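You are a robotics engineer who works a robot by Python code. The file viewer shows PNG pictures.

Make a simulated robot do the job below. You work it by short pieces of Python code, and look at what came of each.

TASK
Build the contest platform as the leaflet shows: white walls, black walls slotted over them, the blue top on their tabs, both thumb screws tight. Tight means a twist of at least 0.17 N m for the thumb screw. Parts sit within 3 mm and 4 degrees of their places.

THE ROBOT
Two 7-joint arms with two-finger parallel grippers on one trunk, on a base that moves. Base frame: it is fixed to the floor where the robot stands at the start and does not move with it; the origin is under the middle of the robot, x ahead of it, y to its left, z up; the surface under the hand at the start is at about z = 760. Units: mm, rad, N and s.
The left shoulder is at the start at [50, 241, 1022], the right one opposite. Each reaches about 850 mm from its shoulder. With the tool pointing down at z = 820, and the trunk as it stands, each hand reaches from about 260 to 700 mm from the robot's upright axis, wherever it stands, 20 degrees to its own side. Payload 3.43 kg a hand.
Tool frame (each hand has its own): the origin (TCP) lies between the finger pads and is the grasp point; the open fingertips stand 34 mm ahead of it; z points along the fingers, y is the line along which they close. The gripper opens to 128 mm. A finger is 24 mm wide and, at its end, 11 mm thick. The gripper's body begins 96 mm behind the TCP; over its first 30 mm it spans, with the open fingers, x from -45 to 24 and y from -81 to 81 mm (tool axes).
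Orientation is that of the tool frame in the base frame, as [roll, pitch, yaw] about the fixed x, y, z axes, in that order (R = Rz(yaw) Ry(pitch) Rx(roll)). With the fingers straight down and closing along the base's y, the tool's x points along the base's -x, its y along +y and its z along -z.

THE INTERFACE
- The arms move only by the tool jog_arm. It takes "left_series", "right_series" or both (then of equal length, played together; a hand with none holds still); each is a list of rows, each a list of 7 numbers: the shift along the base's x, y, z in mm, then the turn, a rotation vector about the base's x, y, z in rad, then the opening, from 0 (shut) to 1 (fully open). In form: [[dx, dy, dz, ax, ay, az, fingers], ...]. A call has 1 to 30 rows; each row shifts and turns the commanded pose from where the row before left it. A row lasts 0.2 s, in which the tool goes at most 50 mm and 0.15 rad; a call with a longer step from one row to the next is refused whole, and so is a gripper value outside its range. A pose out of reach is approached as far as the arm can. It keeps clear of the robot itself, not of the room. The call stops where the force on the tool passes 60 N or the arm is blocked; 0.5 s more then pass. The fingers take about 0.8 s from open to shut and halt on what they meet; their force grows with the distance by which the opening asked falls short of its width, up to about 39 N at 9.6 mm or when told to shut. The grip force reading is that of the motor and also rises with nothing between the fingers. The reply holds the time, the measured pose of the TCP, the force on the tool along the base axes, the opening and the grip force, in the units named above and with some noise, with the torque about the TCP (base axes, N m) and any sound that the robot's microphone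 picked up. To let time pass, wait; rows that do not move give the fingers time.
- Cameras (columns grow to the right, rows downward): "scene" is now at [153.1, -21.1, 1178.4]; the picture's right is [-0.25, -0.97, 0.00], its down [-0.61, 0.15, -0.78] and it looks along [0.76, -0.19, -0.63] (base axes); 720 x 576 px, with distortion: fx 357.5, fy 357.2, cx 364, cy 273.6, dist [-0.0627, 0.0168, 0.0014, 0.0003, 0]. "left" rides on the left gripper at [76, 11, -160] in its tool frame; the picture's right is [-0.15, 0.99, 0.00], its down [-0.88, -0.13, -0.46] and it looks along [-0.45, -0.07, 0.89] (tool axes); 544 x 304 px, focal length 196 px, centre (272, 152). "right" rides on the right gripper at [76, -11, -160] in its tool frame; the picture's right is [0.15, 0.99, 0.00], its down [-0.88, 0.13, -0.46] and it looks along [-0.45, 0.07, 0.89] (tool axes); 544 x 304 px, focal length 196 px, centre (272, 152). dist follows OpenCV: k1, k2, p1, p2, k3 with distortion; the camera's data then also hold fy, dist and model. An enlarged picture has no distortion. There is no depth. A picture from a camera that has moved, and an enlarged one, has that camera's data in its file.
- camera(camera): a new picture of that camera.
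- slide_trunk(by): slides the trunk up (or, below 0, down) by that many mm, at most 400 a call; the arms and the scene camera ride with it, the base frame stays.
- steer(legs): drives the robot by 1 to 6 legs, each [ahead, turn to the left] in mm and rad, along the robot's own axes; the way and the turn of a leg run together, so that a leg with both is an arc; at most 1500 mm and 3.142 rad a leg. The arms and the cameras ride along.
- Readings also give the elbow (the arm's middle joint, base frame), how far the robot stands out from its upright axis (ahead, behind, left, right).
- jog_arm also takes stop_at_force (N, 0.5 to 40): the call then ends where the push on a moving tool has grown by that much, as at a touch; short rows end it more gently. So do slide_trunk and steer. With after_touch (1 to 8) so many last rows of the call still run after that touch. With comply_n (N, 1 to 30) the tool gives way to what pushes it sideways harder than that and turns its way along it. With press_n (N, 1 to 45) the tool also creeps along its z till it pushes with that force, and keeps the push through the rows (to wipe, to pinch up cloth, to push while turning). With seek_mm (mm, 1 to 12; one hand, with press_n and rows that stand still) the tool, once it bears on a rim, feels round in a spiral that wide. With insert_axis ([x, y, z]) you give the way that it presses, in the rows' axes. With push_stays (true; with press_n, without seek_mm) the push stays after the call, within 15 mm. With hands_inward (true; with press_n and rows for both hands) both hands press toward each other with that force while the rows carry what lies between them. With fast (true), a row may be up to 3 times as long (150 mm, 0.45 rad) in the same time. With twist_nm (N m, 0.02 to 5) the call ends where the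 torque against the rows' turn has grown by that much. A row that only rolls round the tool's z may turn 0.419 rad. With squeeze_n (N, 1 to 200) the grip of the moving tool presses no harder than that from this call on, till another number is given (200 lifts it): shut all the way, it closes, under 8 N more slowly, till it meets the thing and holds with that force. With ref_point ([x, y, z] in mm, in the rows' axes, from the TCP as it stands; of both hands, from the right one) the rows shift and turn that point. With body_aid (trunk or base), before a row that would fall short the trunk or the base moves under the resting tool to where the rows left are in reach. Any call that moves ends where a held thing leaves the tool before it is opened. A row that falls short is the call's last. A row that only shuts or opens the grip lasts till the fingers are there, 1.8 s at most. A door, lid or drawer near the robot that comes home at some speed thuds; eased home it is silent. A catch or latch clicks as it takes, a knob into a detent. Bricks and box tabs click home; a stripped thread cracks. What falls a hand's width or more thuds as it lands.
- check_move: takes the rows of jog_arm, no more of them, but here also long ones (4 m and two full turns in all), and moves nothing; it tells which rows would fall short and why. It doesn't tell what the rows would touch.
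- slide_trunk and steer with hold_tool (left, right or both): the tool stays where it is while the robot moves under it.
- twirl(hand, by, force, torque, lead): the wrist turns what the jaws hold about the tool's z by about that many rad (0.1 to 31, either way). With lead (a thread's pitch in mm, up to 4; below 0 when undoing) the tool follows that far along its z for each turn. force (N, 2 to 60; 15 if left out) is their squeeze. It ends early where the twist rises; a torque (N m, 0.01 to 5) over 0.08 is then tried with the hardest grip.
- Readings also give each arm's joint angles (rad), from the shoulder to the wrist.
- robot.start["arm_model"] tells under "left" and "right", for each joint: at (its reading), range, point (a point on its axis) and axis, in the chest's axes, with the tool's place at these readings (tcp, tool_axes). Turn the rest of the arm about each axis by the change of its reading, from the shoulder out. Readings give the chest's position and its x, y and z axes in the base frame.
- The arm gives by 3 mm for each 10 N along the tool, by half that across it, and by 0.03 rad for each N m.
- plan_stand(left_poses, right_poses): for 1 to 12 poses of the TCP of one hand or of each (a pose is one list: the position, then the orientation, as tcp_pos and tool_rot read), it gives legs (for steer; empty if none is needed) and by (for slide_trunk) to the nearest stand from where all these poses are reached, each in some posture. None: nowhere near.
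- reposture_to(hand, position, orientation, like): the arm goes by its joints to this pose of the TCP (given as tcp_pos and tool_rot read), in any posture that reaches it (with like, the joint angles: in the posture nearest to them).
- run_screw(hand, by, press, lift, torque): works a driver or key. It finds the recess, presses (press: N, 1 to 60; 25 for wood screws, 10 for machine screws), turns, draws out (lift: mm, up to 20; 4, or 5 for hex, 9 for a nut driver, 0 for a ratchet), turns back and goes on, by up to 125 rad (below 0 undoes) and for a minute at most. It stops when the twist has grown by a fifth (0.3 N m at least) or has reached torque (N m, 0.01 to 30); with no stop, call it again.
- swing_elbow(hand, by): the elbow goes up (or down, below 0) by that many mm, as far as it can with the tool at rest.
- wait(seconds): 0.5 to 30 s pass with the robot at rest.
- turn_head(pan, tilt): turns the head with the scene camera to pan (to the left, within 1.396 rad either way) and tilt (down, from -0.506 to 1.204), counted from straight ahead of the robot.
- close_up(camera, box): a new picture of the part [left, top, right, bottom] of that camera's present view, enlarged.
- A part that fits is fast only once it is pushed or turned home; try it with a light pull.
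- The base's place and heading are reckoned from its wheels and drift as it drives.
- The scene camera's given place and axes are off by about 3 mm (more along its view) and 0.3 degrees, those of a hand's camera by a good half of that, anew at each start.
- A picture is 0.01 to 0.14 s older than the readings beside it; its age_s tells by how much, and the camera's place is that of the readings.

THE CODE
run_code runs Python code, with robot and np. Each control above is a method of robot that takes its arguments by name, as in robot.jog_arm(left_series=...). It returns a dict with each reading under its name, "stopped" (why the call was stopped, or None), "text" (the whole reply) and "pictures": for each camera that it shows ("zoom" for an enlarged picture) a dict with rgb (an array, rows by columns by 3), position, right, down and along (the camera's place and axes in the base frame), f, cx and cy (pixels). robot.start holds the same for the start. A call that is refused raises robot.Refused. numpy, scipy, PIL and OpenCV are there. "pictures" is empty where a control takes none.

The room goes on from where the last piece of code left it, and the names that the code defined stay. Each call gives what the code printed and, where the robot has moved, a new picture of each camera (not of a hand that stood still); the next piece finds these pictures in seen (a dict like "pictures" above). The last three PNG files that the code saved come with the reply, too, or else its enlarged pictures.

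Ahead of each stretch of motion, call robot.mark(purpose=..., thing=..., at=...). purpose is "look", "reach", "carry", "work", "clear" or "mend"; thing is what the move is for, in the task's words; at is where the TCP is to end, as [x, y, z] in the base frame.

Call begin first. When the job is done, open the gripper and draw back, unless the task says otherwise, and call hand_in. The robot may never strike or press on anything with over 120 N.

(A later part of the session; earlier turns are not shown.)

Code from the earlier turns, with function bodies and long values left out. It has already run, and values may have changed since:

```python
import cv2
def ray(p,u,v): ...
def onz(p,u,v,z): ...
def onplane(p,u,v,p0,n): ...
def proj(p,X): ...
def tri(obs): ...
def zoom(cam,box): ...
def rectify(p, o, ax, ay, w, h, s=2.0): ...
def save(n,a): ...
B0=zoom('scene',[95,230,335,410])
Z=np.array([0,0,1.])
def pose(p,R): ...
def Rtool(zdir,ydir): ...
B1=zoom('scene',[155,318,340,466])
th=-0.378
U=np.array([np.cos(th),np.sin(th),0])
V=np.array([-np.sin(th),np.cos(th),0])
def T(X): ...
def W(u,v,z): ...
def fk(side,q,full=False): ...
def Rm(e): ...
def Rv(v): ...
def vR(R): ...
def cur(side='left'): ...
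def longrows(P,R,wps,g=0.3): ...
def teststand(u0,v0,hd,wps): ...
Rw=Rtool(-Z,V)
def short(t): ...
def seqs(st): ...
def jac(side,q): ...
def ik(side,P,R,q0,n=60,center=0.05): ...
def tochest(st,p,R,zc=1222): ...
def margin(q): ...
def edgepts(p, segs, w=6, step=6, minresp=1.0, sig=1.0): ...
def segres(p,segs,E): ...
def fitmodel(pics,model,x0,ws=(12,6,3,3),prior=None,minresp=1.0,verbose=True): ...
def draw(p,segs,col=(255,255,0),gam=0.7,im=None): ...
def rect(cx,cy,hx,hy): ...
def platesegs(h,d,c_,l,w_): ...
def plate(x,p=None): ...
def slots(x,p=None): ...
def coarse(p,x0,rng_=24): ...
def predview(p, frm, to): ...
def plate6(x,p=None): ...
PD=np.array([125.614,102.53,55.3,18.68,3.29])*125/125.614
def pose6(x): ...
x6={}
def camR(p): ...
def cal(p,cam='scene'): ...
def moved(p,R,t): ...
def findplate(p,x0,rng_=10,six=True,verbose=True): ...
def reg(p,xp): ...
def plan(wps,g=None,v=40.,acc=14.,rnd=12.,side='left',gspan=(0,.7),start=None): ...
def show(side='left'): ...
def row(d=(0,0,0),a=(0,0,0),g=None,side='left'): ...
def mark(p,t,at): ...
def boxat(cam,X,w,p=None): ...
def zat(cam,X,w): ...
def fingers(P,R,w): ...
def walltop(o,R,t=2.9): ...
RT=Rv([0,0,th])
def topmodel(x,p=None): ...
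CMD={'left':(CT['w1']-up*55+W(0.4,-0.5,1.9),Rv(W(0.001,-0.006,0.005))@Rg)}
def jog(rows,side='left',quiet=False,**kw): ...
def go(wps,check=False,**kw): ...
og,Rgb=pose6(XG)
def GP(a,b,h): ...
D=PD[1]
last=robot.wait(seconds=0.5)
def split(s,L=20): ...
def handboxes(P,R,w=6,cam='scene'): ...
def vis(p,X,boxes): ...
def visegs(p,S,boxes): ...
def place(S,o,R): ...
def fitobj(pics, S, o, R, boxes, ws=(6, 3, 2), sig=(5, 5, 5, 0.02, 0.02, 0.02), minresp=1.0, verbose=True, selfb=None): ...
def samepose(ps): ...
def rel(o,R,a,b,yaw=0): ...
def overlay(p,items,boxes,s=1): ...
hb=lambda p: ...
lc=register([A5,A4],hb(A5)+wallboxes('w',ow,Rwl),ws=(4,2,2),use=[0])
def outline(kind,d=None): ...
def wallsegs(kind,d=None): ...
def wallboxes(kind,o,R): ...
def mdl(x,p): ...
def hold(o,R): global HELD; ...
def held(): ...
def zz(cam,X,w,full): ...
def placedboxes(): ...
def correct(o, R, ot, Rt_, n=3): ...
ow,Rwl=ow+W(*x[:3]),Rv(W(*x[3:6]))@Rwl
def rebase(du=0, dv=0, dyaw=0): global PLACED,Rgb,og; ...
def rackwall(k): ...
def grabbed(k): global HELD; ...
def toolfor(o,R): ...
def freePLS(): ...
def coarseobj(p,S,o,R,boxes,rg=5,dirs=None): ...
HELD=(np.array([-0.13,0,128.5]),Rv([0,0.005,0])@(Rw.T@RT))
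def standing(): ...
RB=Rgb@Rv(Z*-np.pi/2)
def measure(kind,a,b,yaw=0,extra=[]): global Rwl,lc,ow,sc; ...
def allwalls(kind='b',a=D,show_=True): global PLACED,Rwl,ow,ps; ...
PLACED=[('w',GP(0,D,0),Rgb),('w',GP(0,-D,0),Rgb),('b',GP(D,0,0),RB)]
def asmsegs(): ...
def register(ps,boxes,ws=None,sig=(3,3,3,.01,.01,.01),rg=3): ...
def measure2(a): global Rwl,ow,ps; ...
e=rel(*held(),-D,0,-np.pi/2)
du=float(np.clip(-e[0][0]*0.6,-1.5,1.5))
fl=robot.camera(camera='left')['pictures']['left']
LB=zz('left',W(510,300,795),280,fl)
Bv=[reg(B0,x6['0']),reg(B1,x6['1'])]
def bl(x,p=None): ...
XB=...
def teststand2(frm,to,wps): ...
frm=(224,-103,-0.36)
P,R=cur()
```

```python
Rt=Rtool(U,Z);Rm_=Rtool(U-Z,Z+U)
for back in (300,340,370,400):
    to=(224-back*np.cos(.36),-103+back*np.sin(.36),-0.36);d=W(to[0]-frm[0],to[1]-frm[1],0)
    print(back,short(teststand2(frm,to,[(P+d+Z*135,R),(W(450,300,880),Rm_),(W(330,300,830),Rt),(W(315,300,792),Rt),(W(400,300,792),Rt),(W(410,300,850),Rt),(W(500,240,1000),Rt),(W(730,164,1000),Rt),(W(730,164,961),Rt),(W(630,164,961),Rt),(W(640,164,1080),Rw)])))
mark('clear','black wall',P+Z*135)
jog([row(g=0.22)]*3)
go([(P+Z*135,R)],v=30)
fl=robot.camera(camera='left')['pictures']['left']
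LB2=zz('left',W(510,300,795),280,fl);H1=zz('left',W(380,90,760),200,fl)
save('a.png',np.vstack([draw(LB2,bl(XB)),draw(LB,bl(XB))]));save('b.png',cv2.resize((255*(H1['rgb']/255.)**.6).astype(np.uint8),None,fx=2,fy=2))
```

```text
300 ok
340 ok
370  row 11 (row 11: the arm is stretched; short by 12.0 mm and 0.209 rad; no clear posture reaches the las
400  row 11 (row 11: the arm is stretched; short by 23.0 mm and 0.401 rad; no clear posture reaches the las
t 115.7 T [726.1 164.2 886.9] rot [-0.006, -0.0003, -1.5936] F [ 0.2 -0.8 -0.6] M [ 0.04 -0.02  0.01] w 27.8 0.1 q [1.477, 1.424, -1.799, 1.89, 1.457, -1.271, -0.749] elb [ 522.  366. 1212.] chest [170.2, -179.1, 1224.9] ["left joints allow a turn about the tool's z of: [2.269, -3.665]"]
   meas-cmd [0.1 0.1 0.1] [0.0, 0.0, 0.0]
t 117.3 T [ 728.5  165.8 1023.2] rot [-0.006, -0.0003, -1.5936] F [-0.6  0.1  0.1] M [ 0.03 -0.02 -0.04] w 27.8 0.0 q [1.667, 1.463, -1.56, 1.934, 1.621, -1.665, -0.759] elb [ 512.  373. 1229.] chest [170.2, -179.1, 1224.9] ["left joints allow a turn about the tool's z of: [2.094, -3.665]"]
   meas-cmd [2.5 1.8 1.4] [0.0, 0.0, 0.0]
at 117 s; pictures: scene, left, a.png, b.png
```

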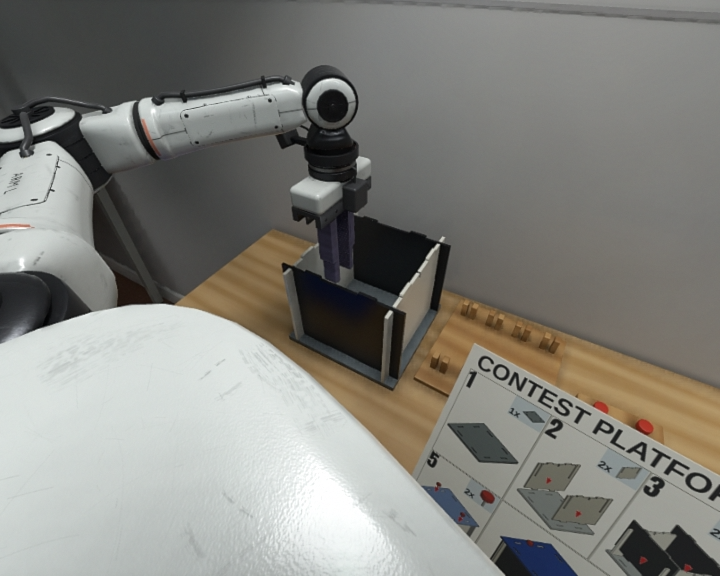

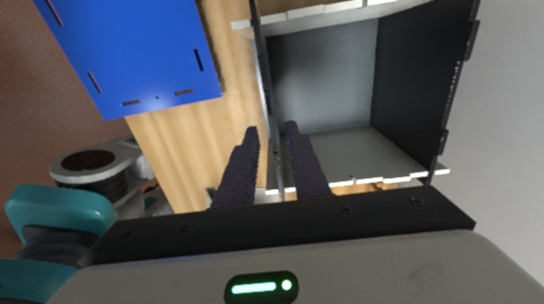

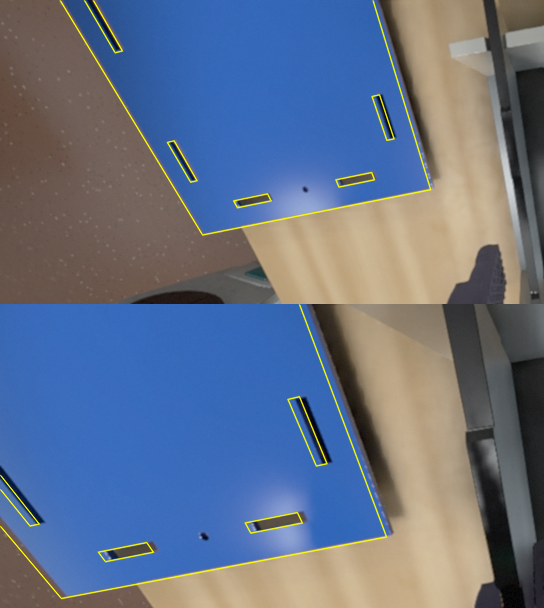

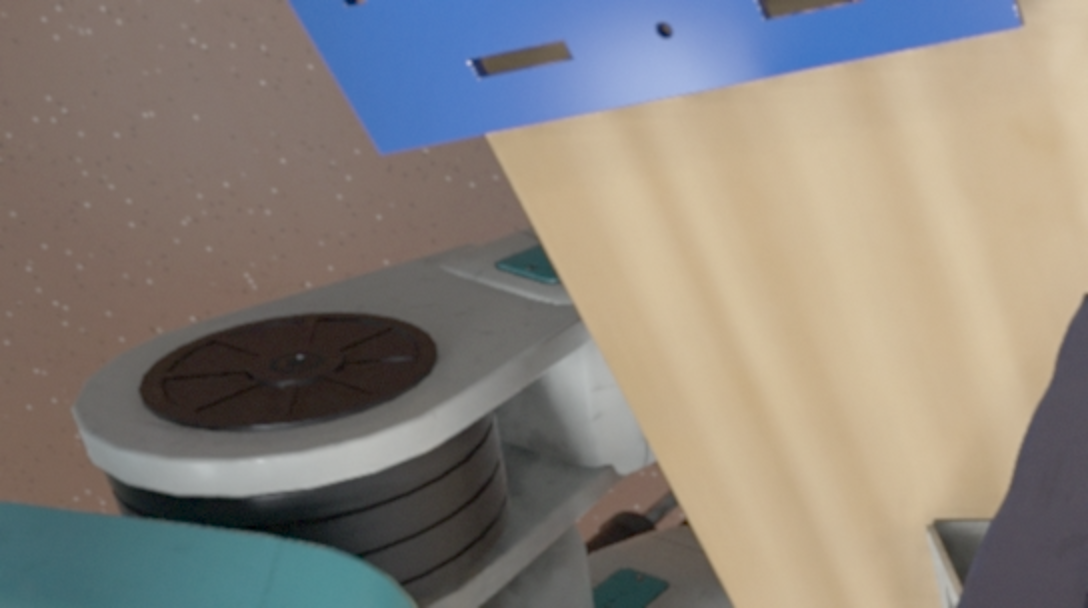

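```python
STAND_A=(np.array(last['chest position']),np.array(last['chest axes']),og.copy(),Rgb.copy())
mark('reach','blue top',W(385,300,794))
last=robot.steer(legs=[[-340,0]]);show();print(last['robot x, y, heading'])
CMD['left']=cur()
```

```text
t 119.8 T [ 414.   280.6 1022.5] rot [-0.006, -0.0002, -1.6026] F [ 0.6 -0.3  0.5] M [-0.03  0.02  0.01] w 27.8 0.0 q [1.665, 1.463, -1.562, 1.932, 1.621, -1.663, -0.761] elb [ 202.  492. 1230.] chest [-79.6, 50.4, 1224.4] []
[-78.5, 53.0, -0.744]
at 120 s; pictures: scene, right, left
```

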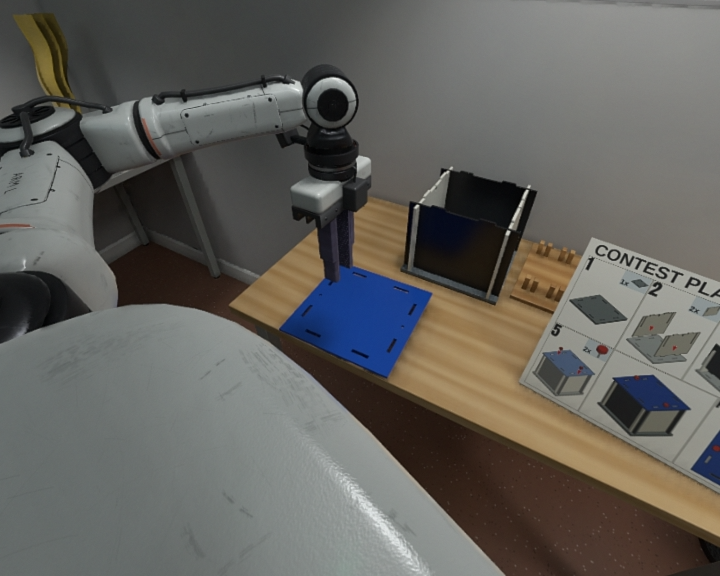

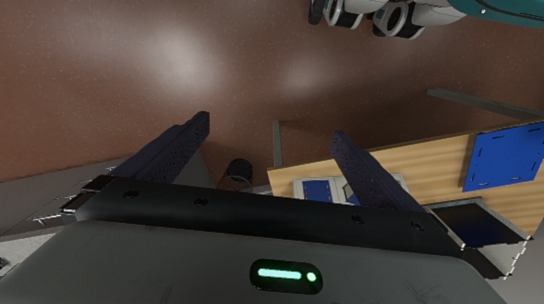

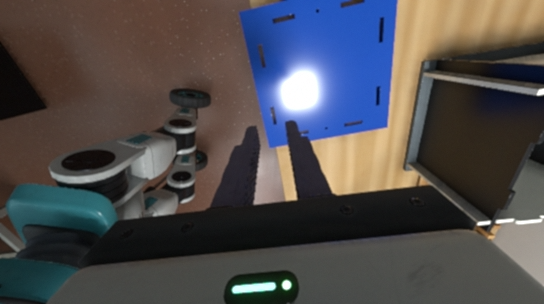

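```python
BD=np.array([125,D,PD[2],18.58,3.54]);BT=5.9
def topsegs():
    s=[((*a,BT),(*b,BT)) for a,b in platesegs(*BD)]+[((*a,0),(*b,0)) for a,b in rect(0,0,125,125)]
    return split(s,40)
TS=topsegs()
def topbox(o,R): return [(o,R,np.array([-125,-125,0]),np.array([125,125,BT]))]
def reasm(rg=14,extra=[]):
    global og,Rgb,PLACED
    P,R=cur();fs=robot.camera(camera='scene')['pictures']['scene'];p=zz('scene',GP(0,0,90),200,fs)
    S=asmsegs();bx=handboxes(P,R,30)+extra
    sb=lambda o,Rn:[b for k,a,r_ in PLACED for b in wallboxes(k,o+Rn@Rgb.T@(a-og),Rn@Rgb.T@r_)]
    o=coarseobj(p,S,og,Rgb,bx+placedboxes(),rg)
    o,Rn=fitobj([p],S,o,Rgb,bx,ws=(5,3,2,2),sig=(3,3,1,.002,.002,.02),selfb=sb)
    Dm=Rn@Rgb.T;PLACED=[(k,o+Dm@(a-og),Dm@b) for k,a,b in PLACED];og,Rgb=o,Rn
    print('base',T(og).round(2),T(vR(Rgb@RT.T)).round(4).tolist())
    return p
p=reasm();P,R=cur()
fs=robot.camera(camera='scene')['pictures']['scene'];pb=zz('scene',W(505,300,797),175,fs)
ob,Rb_=W(505,298,791.5),Rv(Z*0.02)@RT
ob=coarseobj(pb,TS,ob,Rb_,handboxes(P,R,30)+topbox(ob,Rb_),14)
ob,Rb_=fitobj([pb],TS,ob,Rb_,handboxes(P,R,30),ws=(5,3,2,2),selfb=topbox);print(T(ob),T(vR(Rb_@RT.T)))
save('a.png',np.hstack([overlay(p,[(place(asmsegs(),og,Rgb),(255,0,0))],placedboxes()),overlay(pb,[(place(TS,ob,Rb_),(255,255,0))],topbox(ob,Rb_))]))
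fr=robot.camera(camera='right')['pictures']['right'];pr=zz('right',W(450,270,780),110,fr)
save('b.png',cv2.resize((255*(pr['rgb']/255.)**.6).astype(np.uint8),None,fx=2,fy=2))
pf=zz('scene',P-Z*20,60,fs);save('c.png',(255*(pf['rgb']/255.)**.6).astype(np.uint8))
```

```text
fit [0.3335, -0.2942, 0.0704, -0.0005, -0.0003, -0.0066] n 587 med 0.14 sd [0.0632, 0.0207, 0.0389, 0.0001, 0.0002, 0.0001]
base [831.79 161.3  772.54] [-0.0004, 0.0004, -0.0217]
fit [0.3744, 0.0755, -0.6814, 0.0017, -0.0, 0.0007] n 396 med 0.19 sd [0.083, 0.0558, 0.1059, 0.0004, 0.0003, 0.0003]
[510.574 298.476 790.819] [ 0.002 -0.     0.021]
at 120 s; pictures: a.png, b.png, c.png
```

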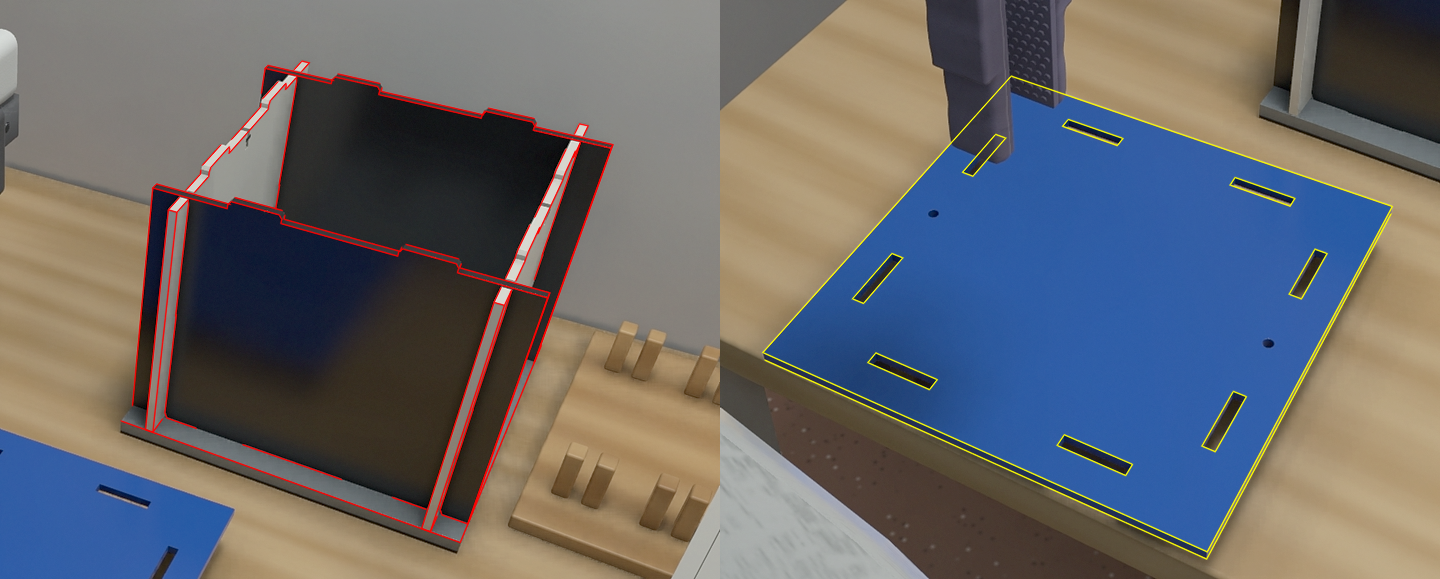

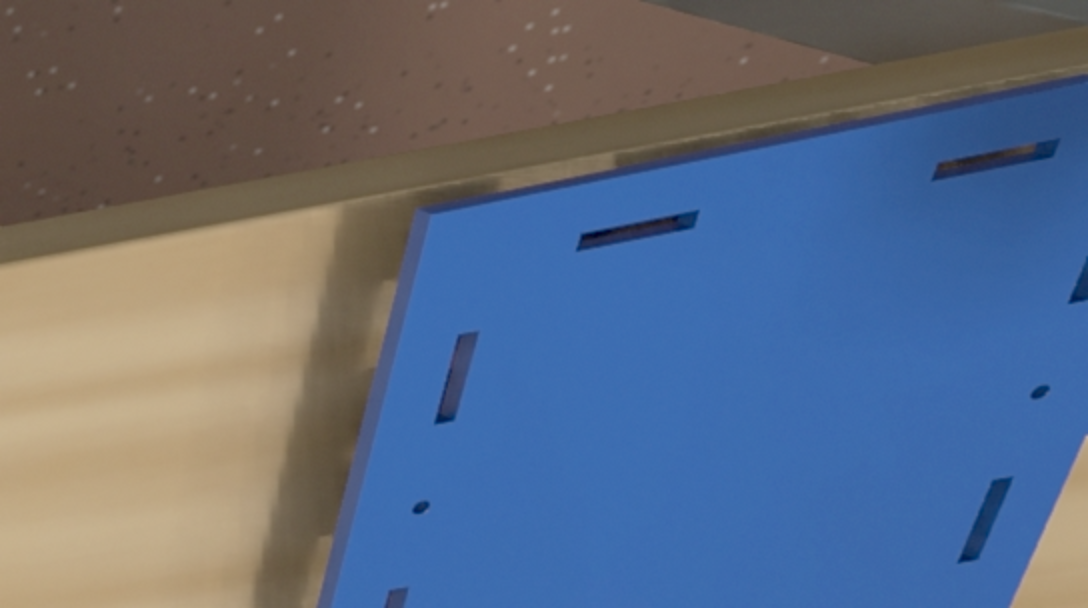

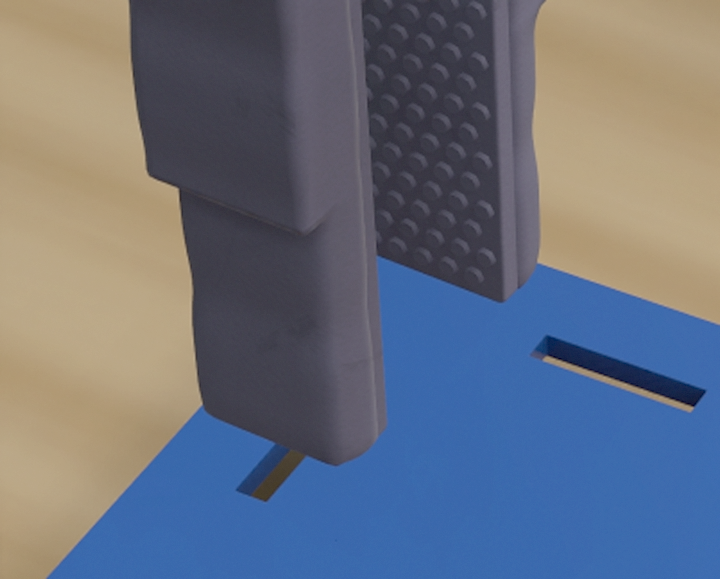

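```python
ub=Rb_[:,0].copy();ub[2]=0;ub/=np.linalg.norm(ub)
Rt=Rtool(ub,Z);edge=ob-ub*125+Z*BT/2
a=np.radians(55);Rm_=Rtool(ub*np.sin(a)-Z*np.cos(a),ub*np.cos(a)+Z*np.sin(a))
go([(edge-ub*10+Z*92,Rm_),(edge-ub*60,Rt)],g=0.18,check=True,v=38,acc=10,rnd=10)
fl=robot.camera(camera='left')['pictures']['left'];q=zz('left',edge+ub*30,260,fl)
save('a.png',overlay(q,[(place(TS,ob,Rb_),(255,255,0))],topbox(ob,Rb_),2))
```

```text
t 123.9 T [325.7 295.4 793.6] rot [1.2186, -1.1966, -1.192] F [-0.9  0.4 -0.8] M [ 0.01  0.03 -0.01] w 25.0 0.1 q [0.328, 0.972, -1.951, 1.67, -1.073, -1.92, 0.995] elb [ 181.  431. 1042.] chest [-79.5, 50.3, 1224.1] ["left joints allow a turn about the tool's z of: [4.014, -2.094]"]
   meas-cmd [ 0.1  0.7 -0.2] [-0.002, -0.0018, -0.0005]
at 124 s; pictures: scene, left, a.png
```

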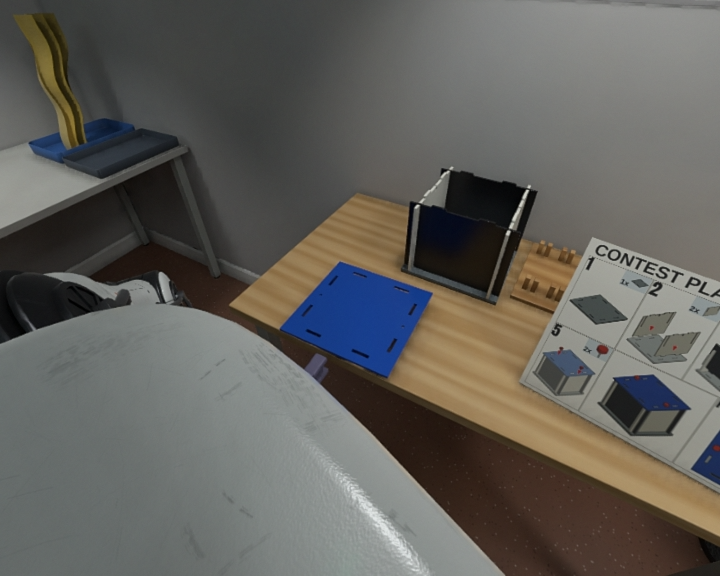

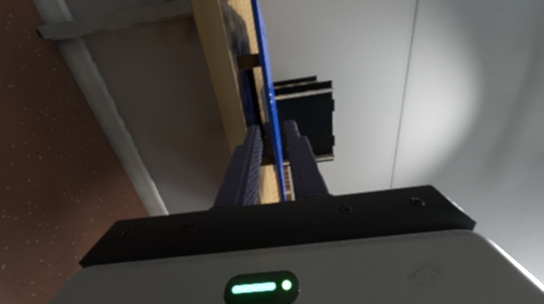

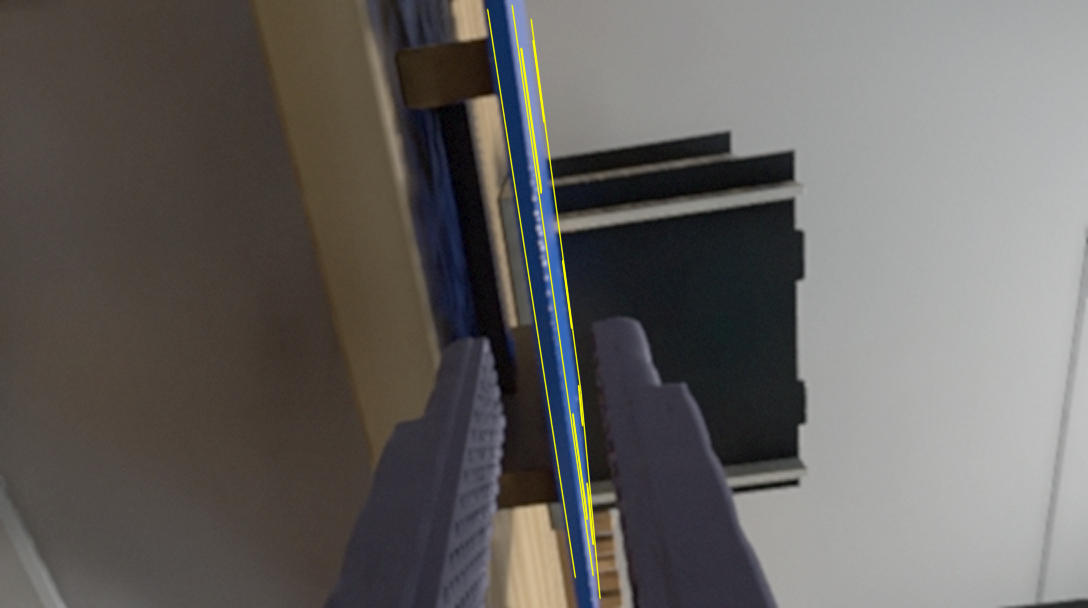

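```python
go([(edge+ub*6,Rt)],v=20,acc=10)
jog([row(g=0.0)]*2)
hold(ob,Rb_);print(HELD)
mark('carry','blue top',GP(-119,0,202))
P0,R0_=CMD['left']
go([(P0+Z*45+ub*8,R0_)],v=14,acc=5)
def meastop(rg=4,ref=None):
    global ow,Rwl,ps
    ow,Rwl=held();P,R=cur();fs=robot.camera(camera='scene')['pictures']['scene']
    ps=[zz('scene',GP(0,0,90),200,fs),zz('scene',ow,180,fs)]
    hb=handboxes(P,R,8)
    ps=register(ps,hb+placedboxes()+topbox(ow,Rwl),sig=(3,3,1,.002,.002,.01))
    ow=coarseobj(ps[1],TS,ow,Rwl,hb+topbox(ow,Rwl),rg,(ps[1]['right'],ps[1]['down']))
    ow,Rwl=fitobj(ps[1:],TS,ow,Rwl,hb,ws=(4,3,2,2),selfb=topbox);print('top',rel(ow,Rwl,0,0),'vs predicted',T(ow-held()[0]).round(2),T(vR(Rwl@held()[1].T)).round(4));hold(ow,Rwl)
    it=[(place(TS,ow,Rwl),(255,255,0)),(place(asmsegs(),og,Rgb),(255,0,0))]
    save('a.png',np.hstack([overlay(p,it,hb+placedboxes()+topbox(ow,Rwl)) for p in ps]))
meastop()
```

```text
t 125.4 T [392.7 296.1 793.2] rot [1.222, -1.1963, -1.1918] F [-0.8 -0.2  0.1] M [0.01 0.   0.01] w 25.0 0.0 q [0.323, 1.014, -1.752, 1.609, -1.077, -1.7, 0.993] elb [ 183.  443. 1052.] chest [-79.5, 50.3, 1224.9] ["left joints allow a turn about the tool's z of: [4.189, -2.094]"]
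   meas-cmd [ 1.1  0.1 -0.6] [0.0001, -0.0038, 0.0005]
t 126.8 T [393.4 295.6 793.6] rot [1.2158, -1.1927, -1.1965] F [-0.   0.1 -0.6] M [ 0.06  0.12 -0.01] w 5.8 39.2 q [0.323, 1.016, -1.752, 1.611, -1.075, -1.698, 0.991] elb [ 183.  443. 1052.] chest [-79.3, 50.4, 1224.8] ["left joints allow a turn about the tool's z of: [4.189, -2.094]"]
   meas-cmd [ 1.8 -0.4 -0.2] [-0.0001, 0.0032, -0.0015]
(array([  0.579,  -2.406, 117.258]), array([[ 0.001,  1.   , -0.002],
       [ 0.003,  0.002,  1.   ],
       [ 1.   , -0.001, -0.003]]))
t 128.5 T [400.8 294.  838.6] rot [1.2144, -1.1985, -1.1902] F [-0.   0.3 -4.4] M [0.01 0.43 0.  ] w 5.8 39.1 q [0.356, 1.136, -1.73, 1.798, -1.086, -1.684, 0.913] elb [ 185.  460. 1083.] chest [-79.1, 50.4, 1224.8] ["left joints allow a turn about the tool's z of: [4.014, -2.094]"]
   meas-cmd [ 1.2 -2.2 -0.2] [-0.006, -0.0009, -0.0015]
fit [-0.1586, 0.0428, 0.3609, 0.0005, -0.0005, -0.0001] n 254 med 0.25 sd [0.1674, 0.0367, 0.1345, 0.0003, 0.0007, 0.0002]
  reg [ 0.03 -0.37  0.27] [0.0012, -0.0009, -0.0008]
fit [-0.3577, -0.1696, -0.4196, 0.0046, 0.0157, -0.0009] n 429 med 0.16 sd [0.0685, 0.0419, 0.0811, 0.0003, 0.0002, 0.0002]
top (array([-317.23,  128.32,   62.97]), [0.0008, 0.0112, 0.0414]) vs predicted [-0.59 -0.3  -0.72] [ 0.005  0.016 -0.001]
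at 128 s; pictures: scene, left, a.png
```

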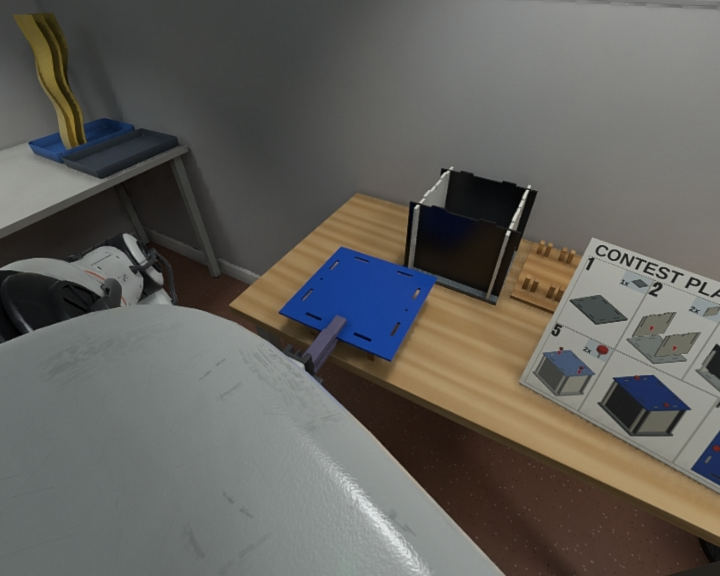

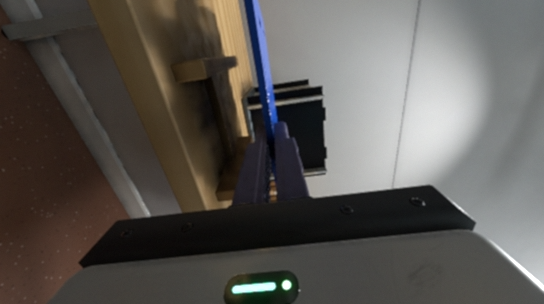

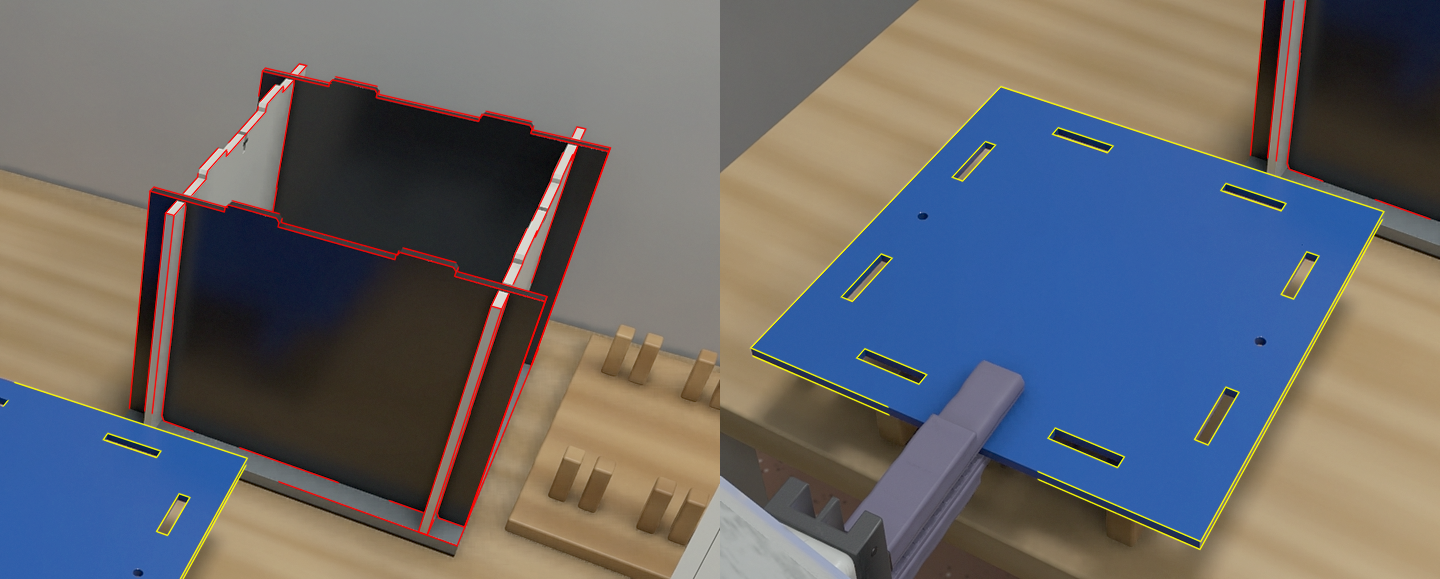

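```python
PHI=0.058
def toppose(h,du=0,dv=0,phi=None):
    R=Rgb@Rv([0,PHI if phi is None else phi,0]);return GP(D+du,dv,h)-R@[D,0,0],R
def farslot(o,R): 
    print('  far slots at',[(Rgb.T@(o+R@[D,s*55,0]-GP(D,s*55,185.5))).round(2) for s in(1,-1)],'near',(Rgb.T@(o+R@[-D,0,0]-GP(-D,0,185.5))).round(2))
Pt,Rp=toolfor(*toppose(199))
P0,R0_=CMD['left']
go([(W(432,262,1000),R0_),(W(560,205,1012),Rp),(Pt+Z*14-U*25,Rp),(Pt,Rp)],check=True,v=28,acc=5,rnd=14)
jog([row()]*2,quiet=True)
meastop();farslot(ow,Rwl)
```

```text
t 133.9 T [717.1 163.1 984.9] rot [1.1589, -1.1971, -1.2341] F [-0.   0.3 -4.3] M [-0.01  0.45  0.01] w 5.8 38.6 q [0.977, 0.876, -1.408, 1.361, -0.565, -0.897, 0.449] elb [ 290.  371. 1112.] chest [-78.7, 49.4, 1224.3] ["left joints allow a turn about the tool's z of: [4.014, -5.76]"]
   meas-cmd [ 1.5 -0.6 -1. ] [-0.006, -0.0026, 0.0031]
fit [0.475, -0.009, -0.3816, 0.0006, -0.0003, 0.0001] n 288 med 0.22 sd [0.3275, 0.0299, 0.2854, 0.0003, 0.0007, 0.0002]
  reg [ 0.28 -0.37 -0.39] [0.0011, -0.0002, 0.0001]
fit [1.1145, 0.2229, -0.2559, -0.0076, -0.0097, 0.0008] n 292 med 0.12 sd [0.1428, 0.0243, 0.07, 0.0002, 0.0001, 0.0003]
top (array([  3.16,   0.77, 205.04]), [-0.0133, 0.0454, 0.0025]) vs predicted [1.43 1.31 0.64] [-0.008 -0.01   0.001]
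  far slots at [array([ 2.9 ,  0.99, 14.18]), array([ 3.21,  1.  , 15.64])] near [ 3.26  0.55 24.18]
at 134 s; pictures: scene, left, a.png
```

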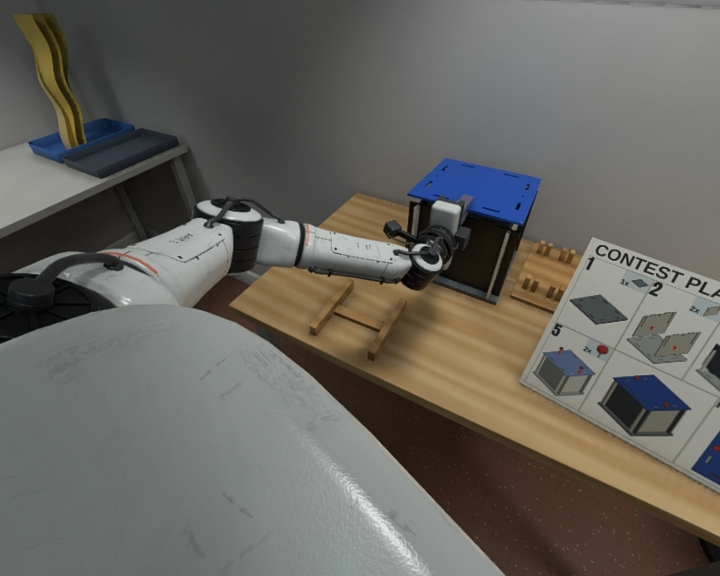

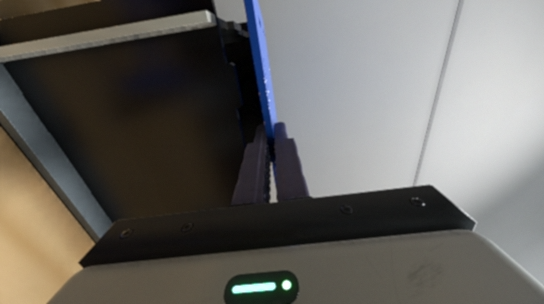

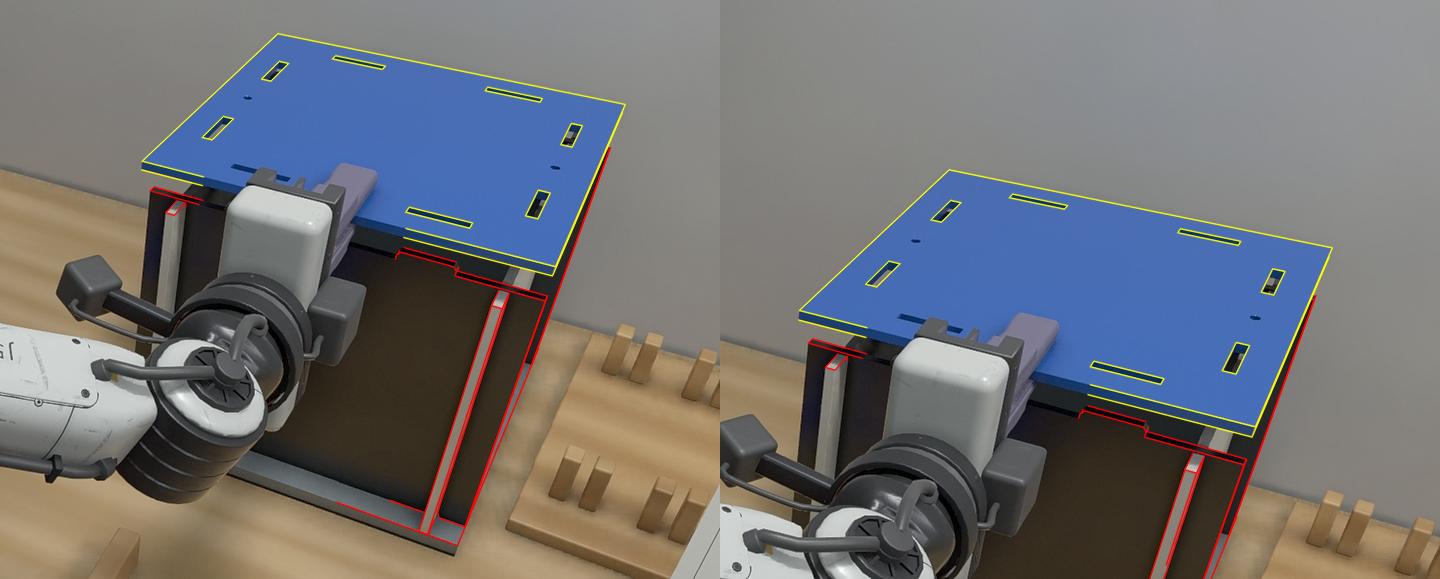

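```python
def meastop2():
    global ow,Rwl,lc
    meastop();farslot(ow,Rwl)
    P,R=cur();fl=robot.camera(camera='left')['pictures']['left']
    lc=[zz('left',GP(-D,20,150),330,fl),zz('left',GP(-D,75,195),130,fl)]
    hb=lambda p:handboxes(P,R,8,p['cam'])
    lc=register(lc,hb(lc[0])+placedboxes()+topbox(ow,Rwl),sig=(2,2,2,.005,.005,.005))
    ow,Rwl=fitobj(ps[1:]+lc,TS,ow,Rwl,hb,ws=(5,3,2),selfb=topbox);print('joint',rel(ow,Rwl,0,0));farslot(ow,Rwl);hold(ow,Rwl)
    it=[(place(TS,ow,Rwl),(255,255,0)),(place(asmsegs(),og,Rgb),(255,0,0))]
    save('b.png',np.hstack([overlay(p,it,hb(p)+placedboxes()+topbox(ow,Rwl),1.4) for p in lc]))
meastop2()
```

```text
fit [0.4161, 0.002, -0.3463, 0.0006, -0.0002, 0.0002] n 285 med 0.2 sd [0.2959, 0.0274, 0.2577, 0.0002, 0.0006, 0.0001]
  reg [ 0.23 -0.37 -0.37] [0.0011, -0.0002, 0.0002]
fit [0.0716, 0.0128, -0.0055, 0.0001, -0.0, -0.0] n 292 med 0.12 sd [0.143, 0.0241, 0.0701, 0.0002, 0.0001, 0.0003]
top (array([  3.23,   0.79, 205.04]), [-0.0133, 0.0454, 0.0025]) vs predicted [ 0.07  0.01 -0.01] [ 0. -0. -0.]
  far slots at [array([ 2.97,  1.  , 14.18]), array([ 3.28,  1.01, 15.63])] near [ 3.34  0.57 24.17]
fit [-0.4028, -0.773, 0.7152, -0.0015, -0.0044, -0.0063] n 162 med 0.3 sd [0.3948, 0.1162, 0.1506, 0.0005, 0.0012, 0.0006]
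  reg [ 0.17 -4.04  1.58] [-0.0041, -0.0048, -0.0063]
fit [1.0354, 0.0175, -0.5615, 0.0037, 0.0024, 0.0012] n 545 med 0.46 sd [0.139, 0.0456, 0.0501, 0.0005, 0.0002, 0.0006]
joint (array([  4.27,   0.83, 204.48]), [-0.0097, 0.0479, 0.0037])
  far slots at [array([ 3.93,  1.18, 13.56]), array([ 4.37,  1.19, 14.62])] near [ 4.38  0.47 23.86]
at 134 s; pictures: a.png, b.png
```

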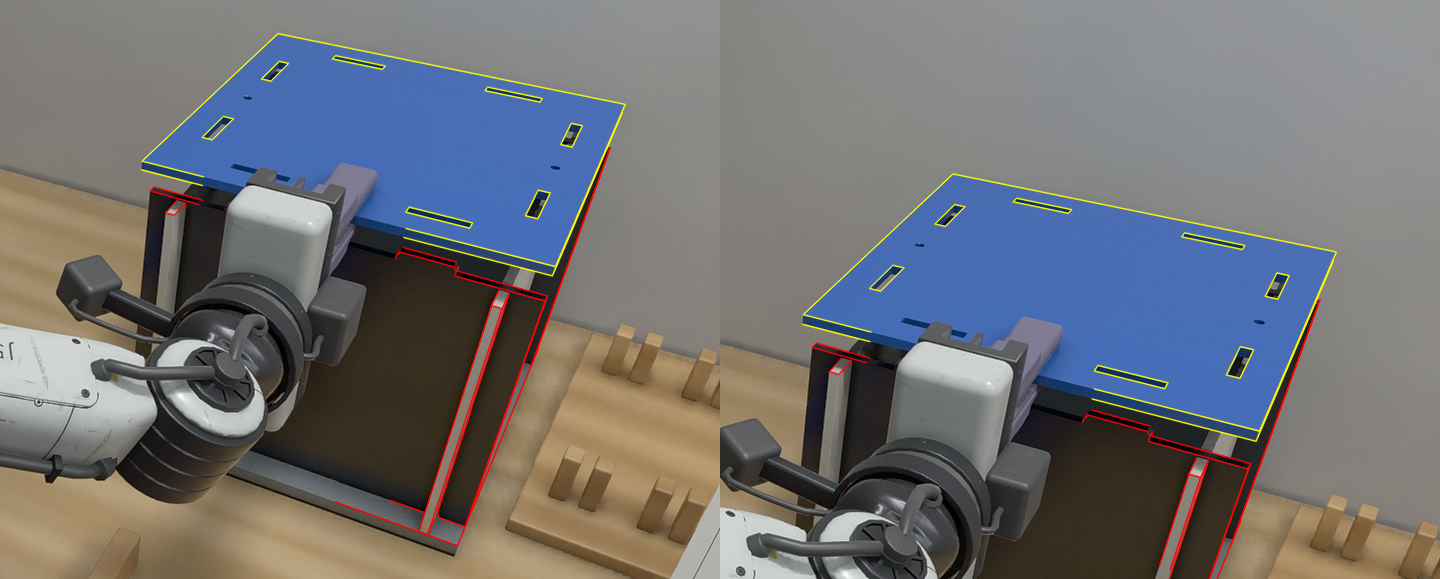

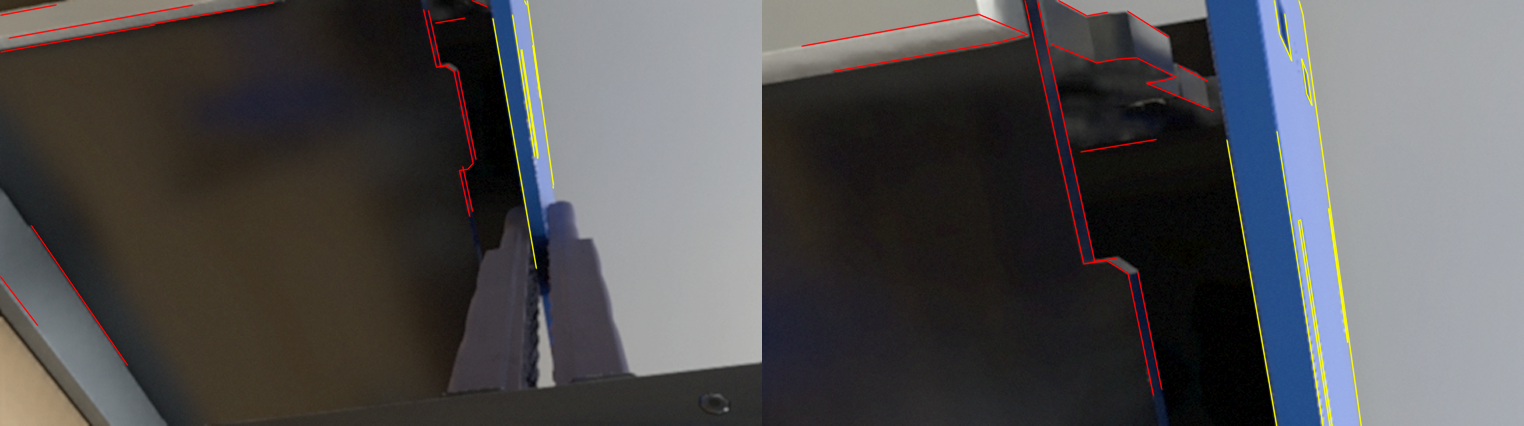

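```python
mark('work','blue top',cur()[0]-Z*10)
jog(correct(ow-U*0.5,Rwl,*toppose(185.5+7.5,du=1.0),n=4))
meastop2()
```

```text
t 135.8 T [714.2 163.4 981.5] rot [1.1539, -1.189, -1.2529] F [-0.7 -0.2 -4.4] M [0.06 0.51 0.  ] w 5.8 39.1 q [0.974, 0.887, -1.41, 1.379, -0.559, -0.892, 0.436] elb [ 289.  371. 1110.] chest [-78.6, 49.4, 1224.3] ["left joints allow a turn about the tool's z of: [4.014, -5.76]"]
   meas-cmd [ 1.1  0.1 -0.1] [-0.0055, -0.0007, -0.0009]
fit [0.1551, 0.0113, -0.1067, 0.001, -0.0001, 0.0001] n 280 med 0.23 sd [0.3503, 0.0303, 0.305, 0.0003, 0.0007, 0.0002]
  reg [-0.24 -0.4   0.03] [0.0015, 0.0003, 0.0001]
fit [-1.067, -0.1796, 0.6009, -0.0041, -0.0025, -0.0051] n 291 med 0.13 sd [0.1458, 0.0254, 0.073, 0.0002, 0.0001, 0.0003]
top (array([  0.03,  -0.63, 199.47]), [-0.0033, 0.0573, -0.0083]) vs predicted [-1.15 -1.14  0.  ] [-0.004 -0.003 -0.005]
  far slots at [array([ 0.31, -1.49,  7.93]), array([-0.59, -1.48,  8.32])] near [ 0.2   0.23 19.81]
fit [0.0569, 0.0614, -0.0989, -0.0008, 0.0004, 0.0012] n 241 med 0.19 sd [0.0587, 0.045, 0.1013, 0.0002, 0.0007, 0.0003]
  reg [-0.3  -1.7  -0.15] [0.0023, 0.001, 0.0038]
fit [-1.4435, -0.1696, 0.7859, 0.0016, -0.0011, 0.002] n 549 med 0.37 sd [0.1076, 0.0404, 0.0399, 0.0004, 0.0001, 0.0005]
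joint (array([ -1.41,  -0.83, 200.25]), [-0.0017, 0.0563, -0.0063])
  far slots at [array([-1.23, -1.47,  8.91]), array([-1.91, -1.47,  9.12])] near [-1.25 -0.18 20.49]
at 136 s; pictures: scene, left, a.png, b.png
```

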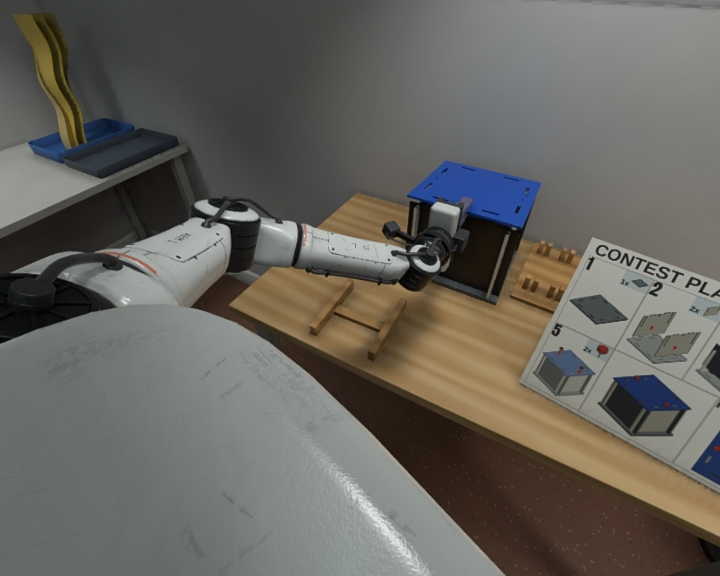

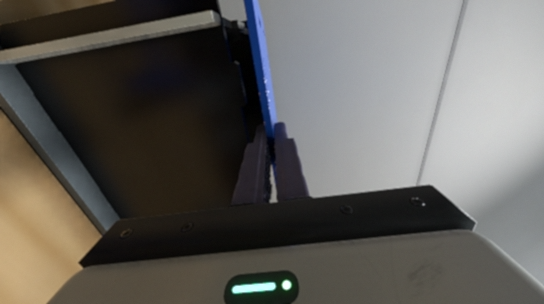

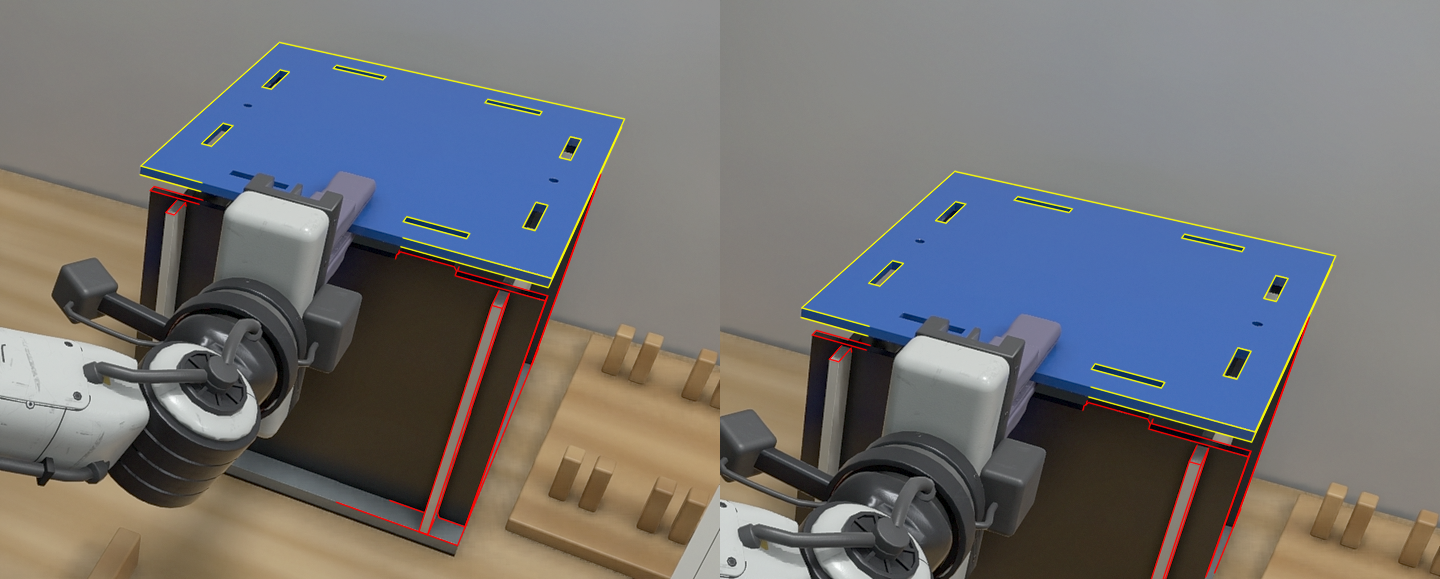

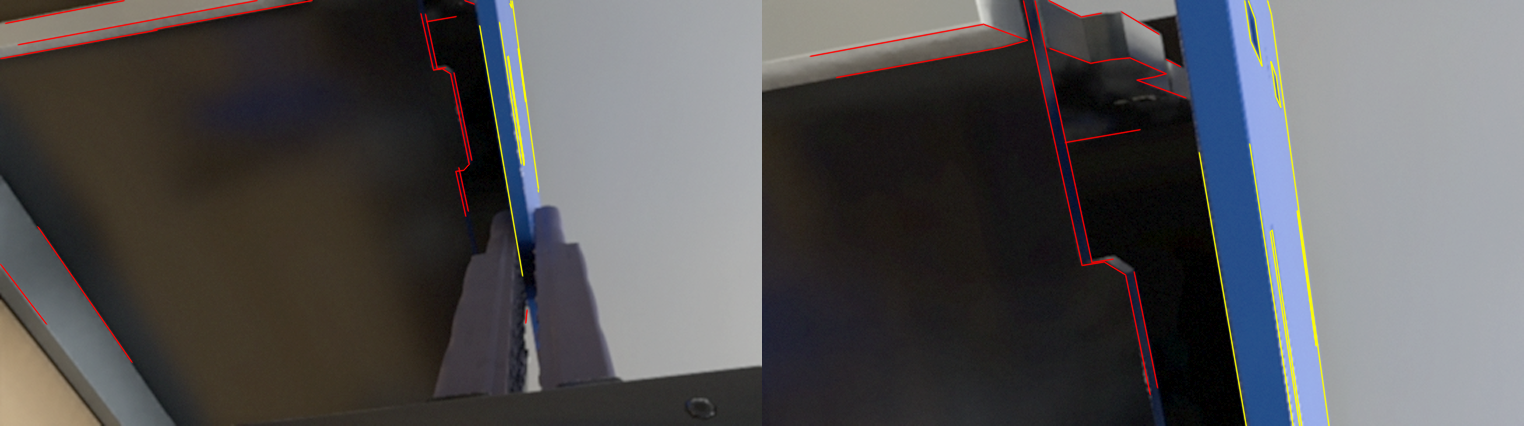

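```python
jog([row(W(0.2,0,-1),W(0.001,0,0.0032))]*2+[row(W(0,0,-1.7))]*3)
meastop();farslot(ow,Rwl)
```

```text
t 137.1 T [714.8 162.7 975.5] rot [1.1593, -1.1798, -1.2555] F [ 0.5 -1.3 -4.5] M [ 0.01  0.46 -0.09] w 5.8 38.8 q [0.967, 0.876, -1.41, 1.36, -0.562, -0.894, 0.438] elb [ 288.  373. 1106.] chest [-78.7, 49.4, 1224.3] ["left joints allow a turn about the tool's z of: [4.014, -5.934]"]
   meas-cmd [ 1.3 -0.6  1. ] [-0.0004, 0.0021, -0.0023]
fit [0.0059, -0.022, -0.0308, 0.0002, -0.0003, 0.0002] n 306 med 0.19 sd [0.1421, 0.0254, 0.1207, 0.0002, 0.0005, 0.0001]
  reg [ 0.31 -0.37 -0.35] [0.0013, -0.0004, 0.0]
fit [1.2512, 0.1356, -0.5983, -0.0029, 0.002, 0.0007] n 286 med 0.1 sd [0.1433, 0.0245, 0.0726, 0.0002, 0.0001, 0.0003]
top (array([  0.3 ,   0.57, 193.91]), [0.0022, 0.0612, -0.0005]) vs predicted [1.14 1.44 0.  ] [-0.003  0.002  0.001]
  far slots at [array([0.14, 0.53, 2.29]), array([0.08, 0.53, 2.05])] near [ 0.49  0.62 14.65]
at 137 s; pictures: scene, left, a.png
```

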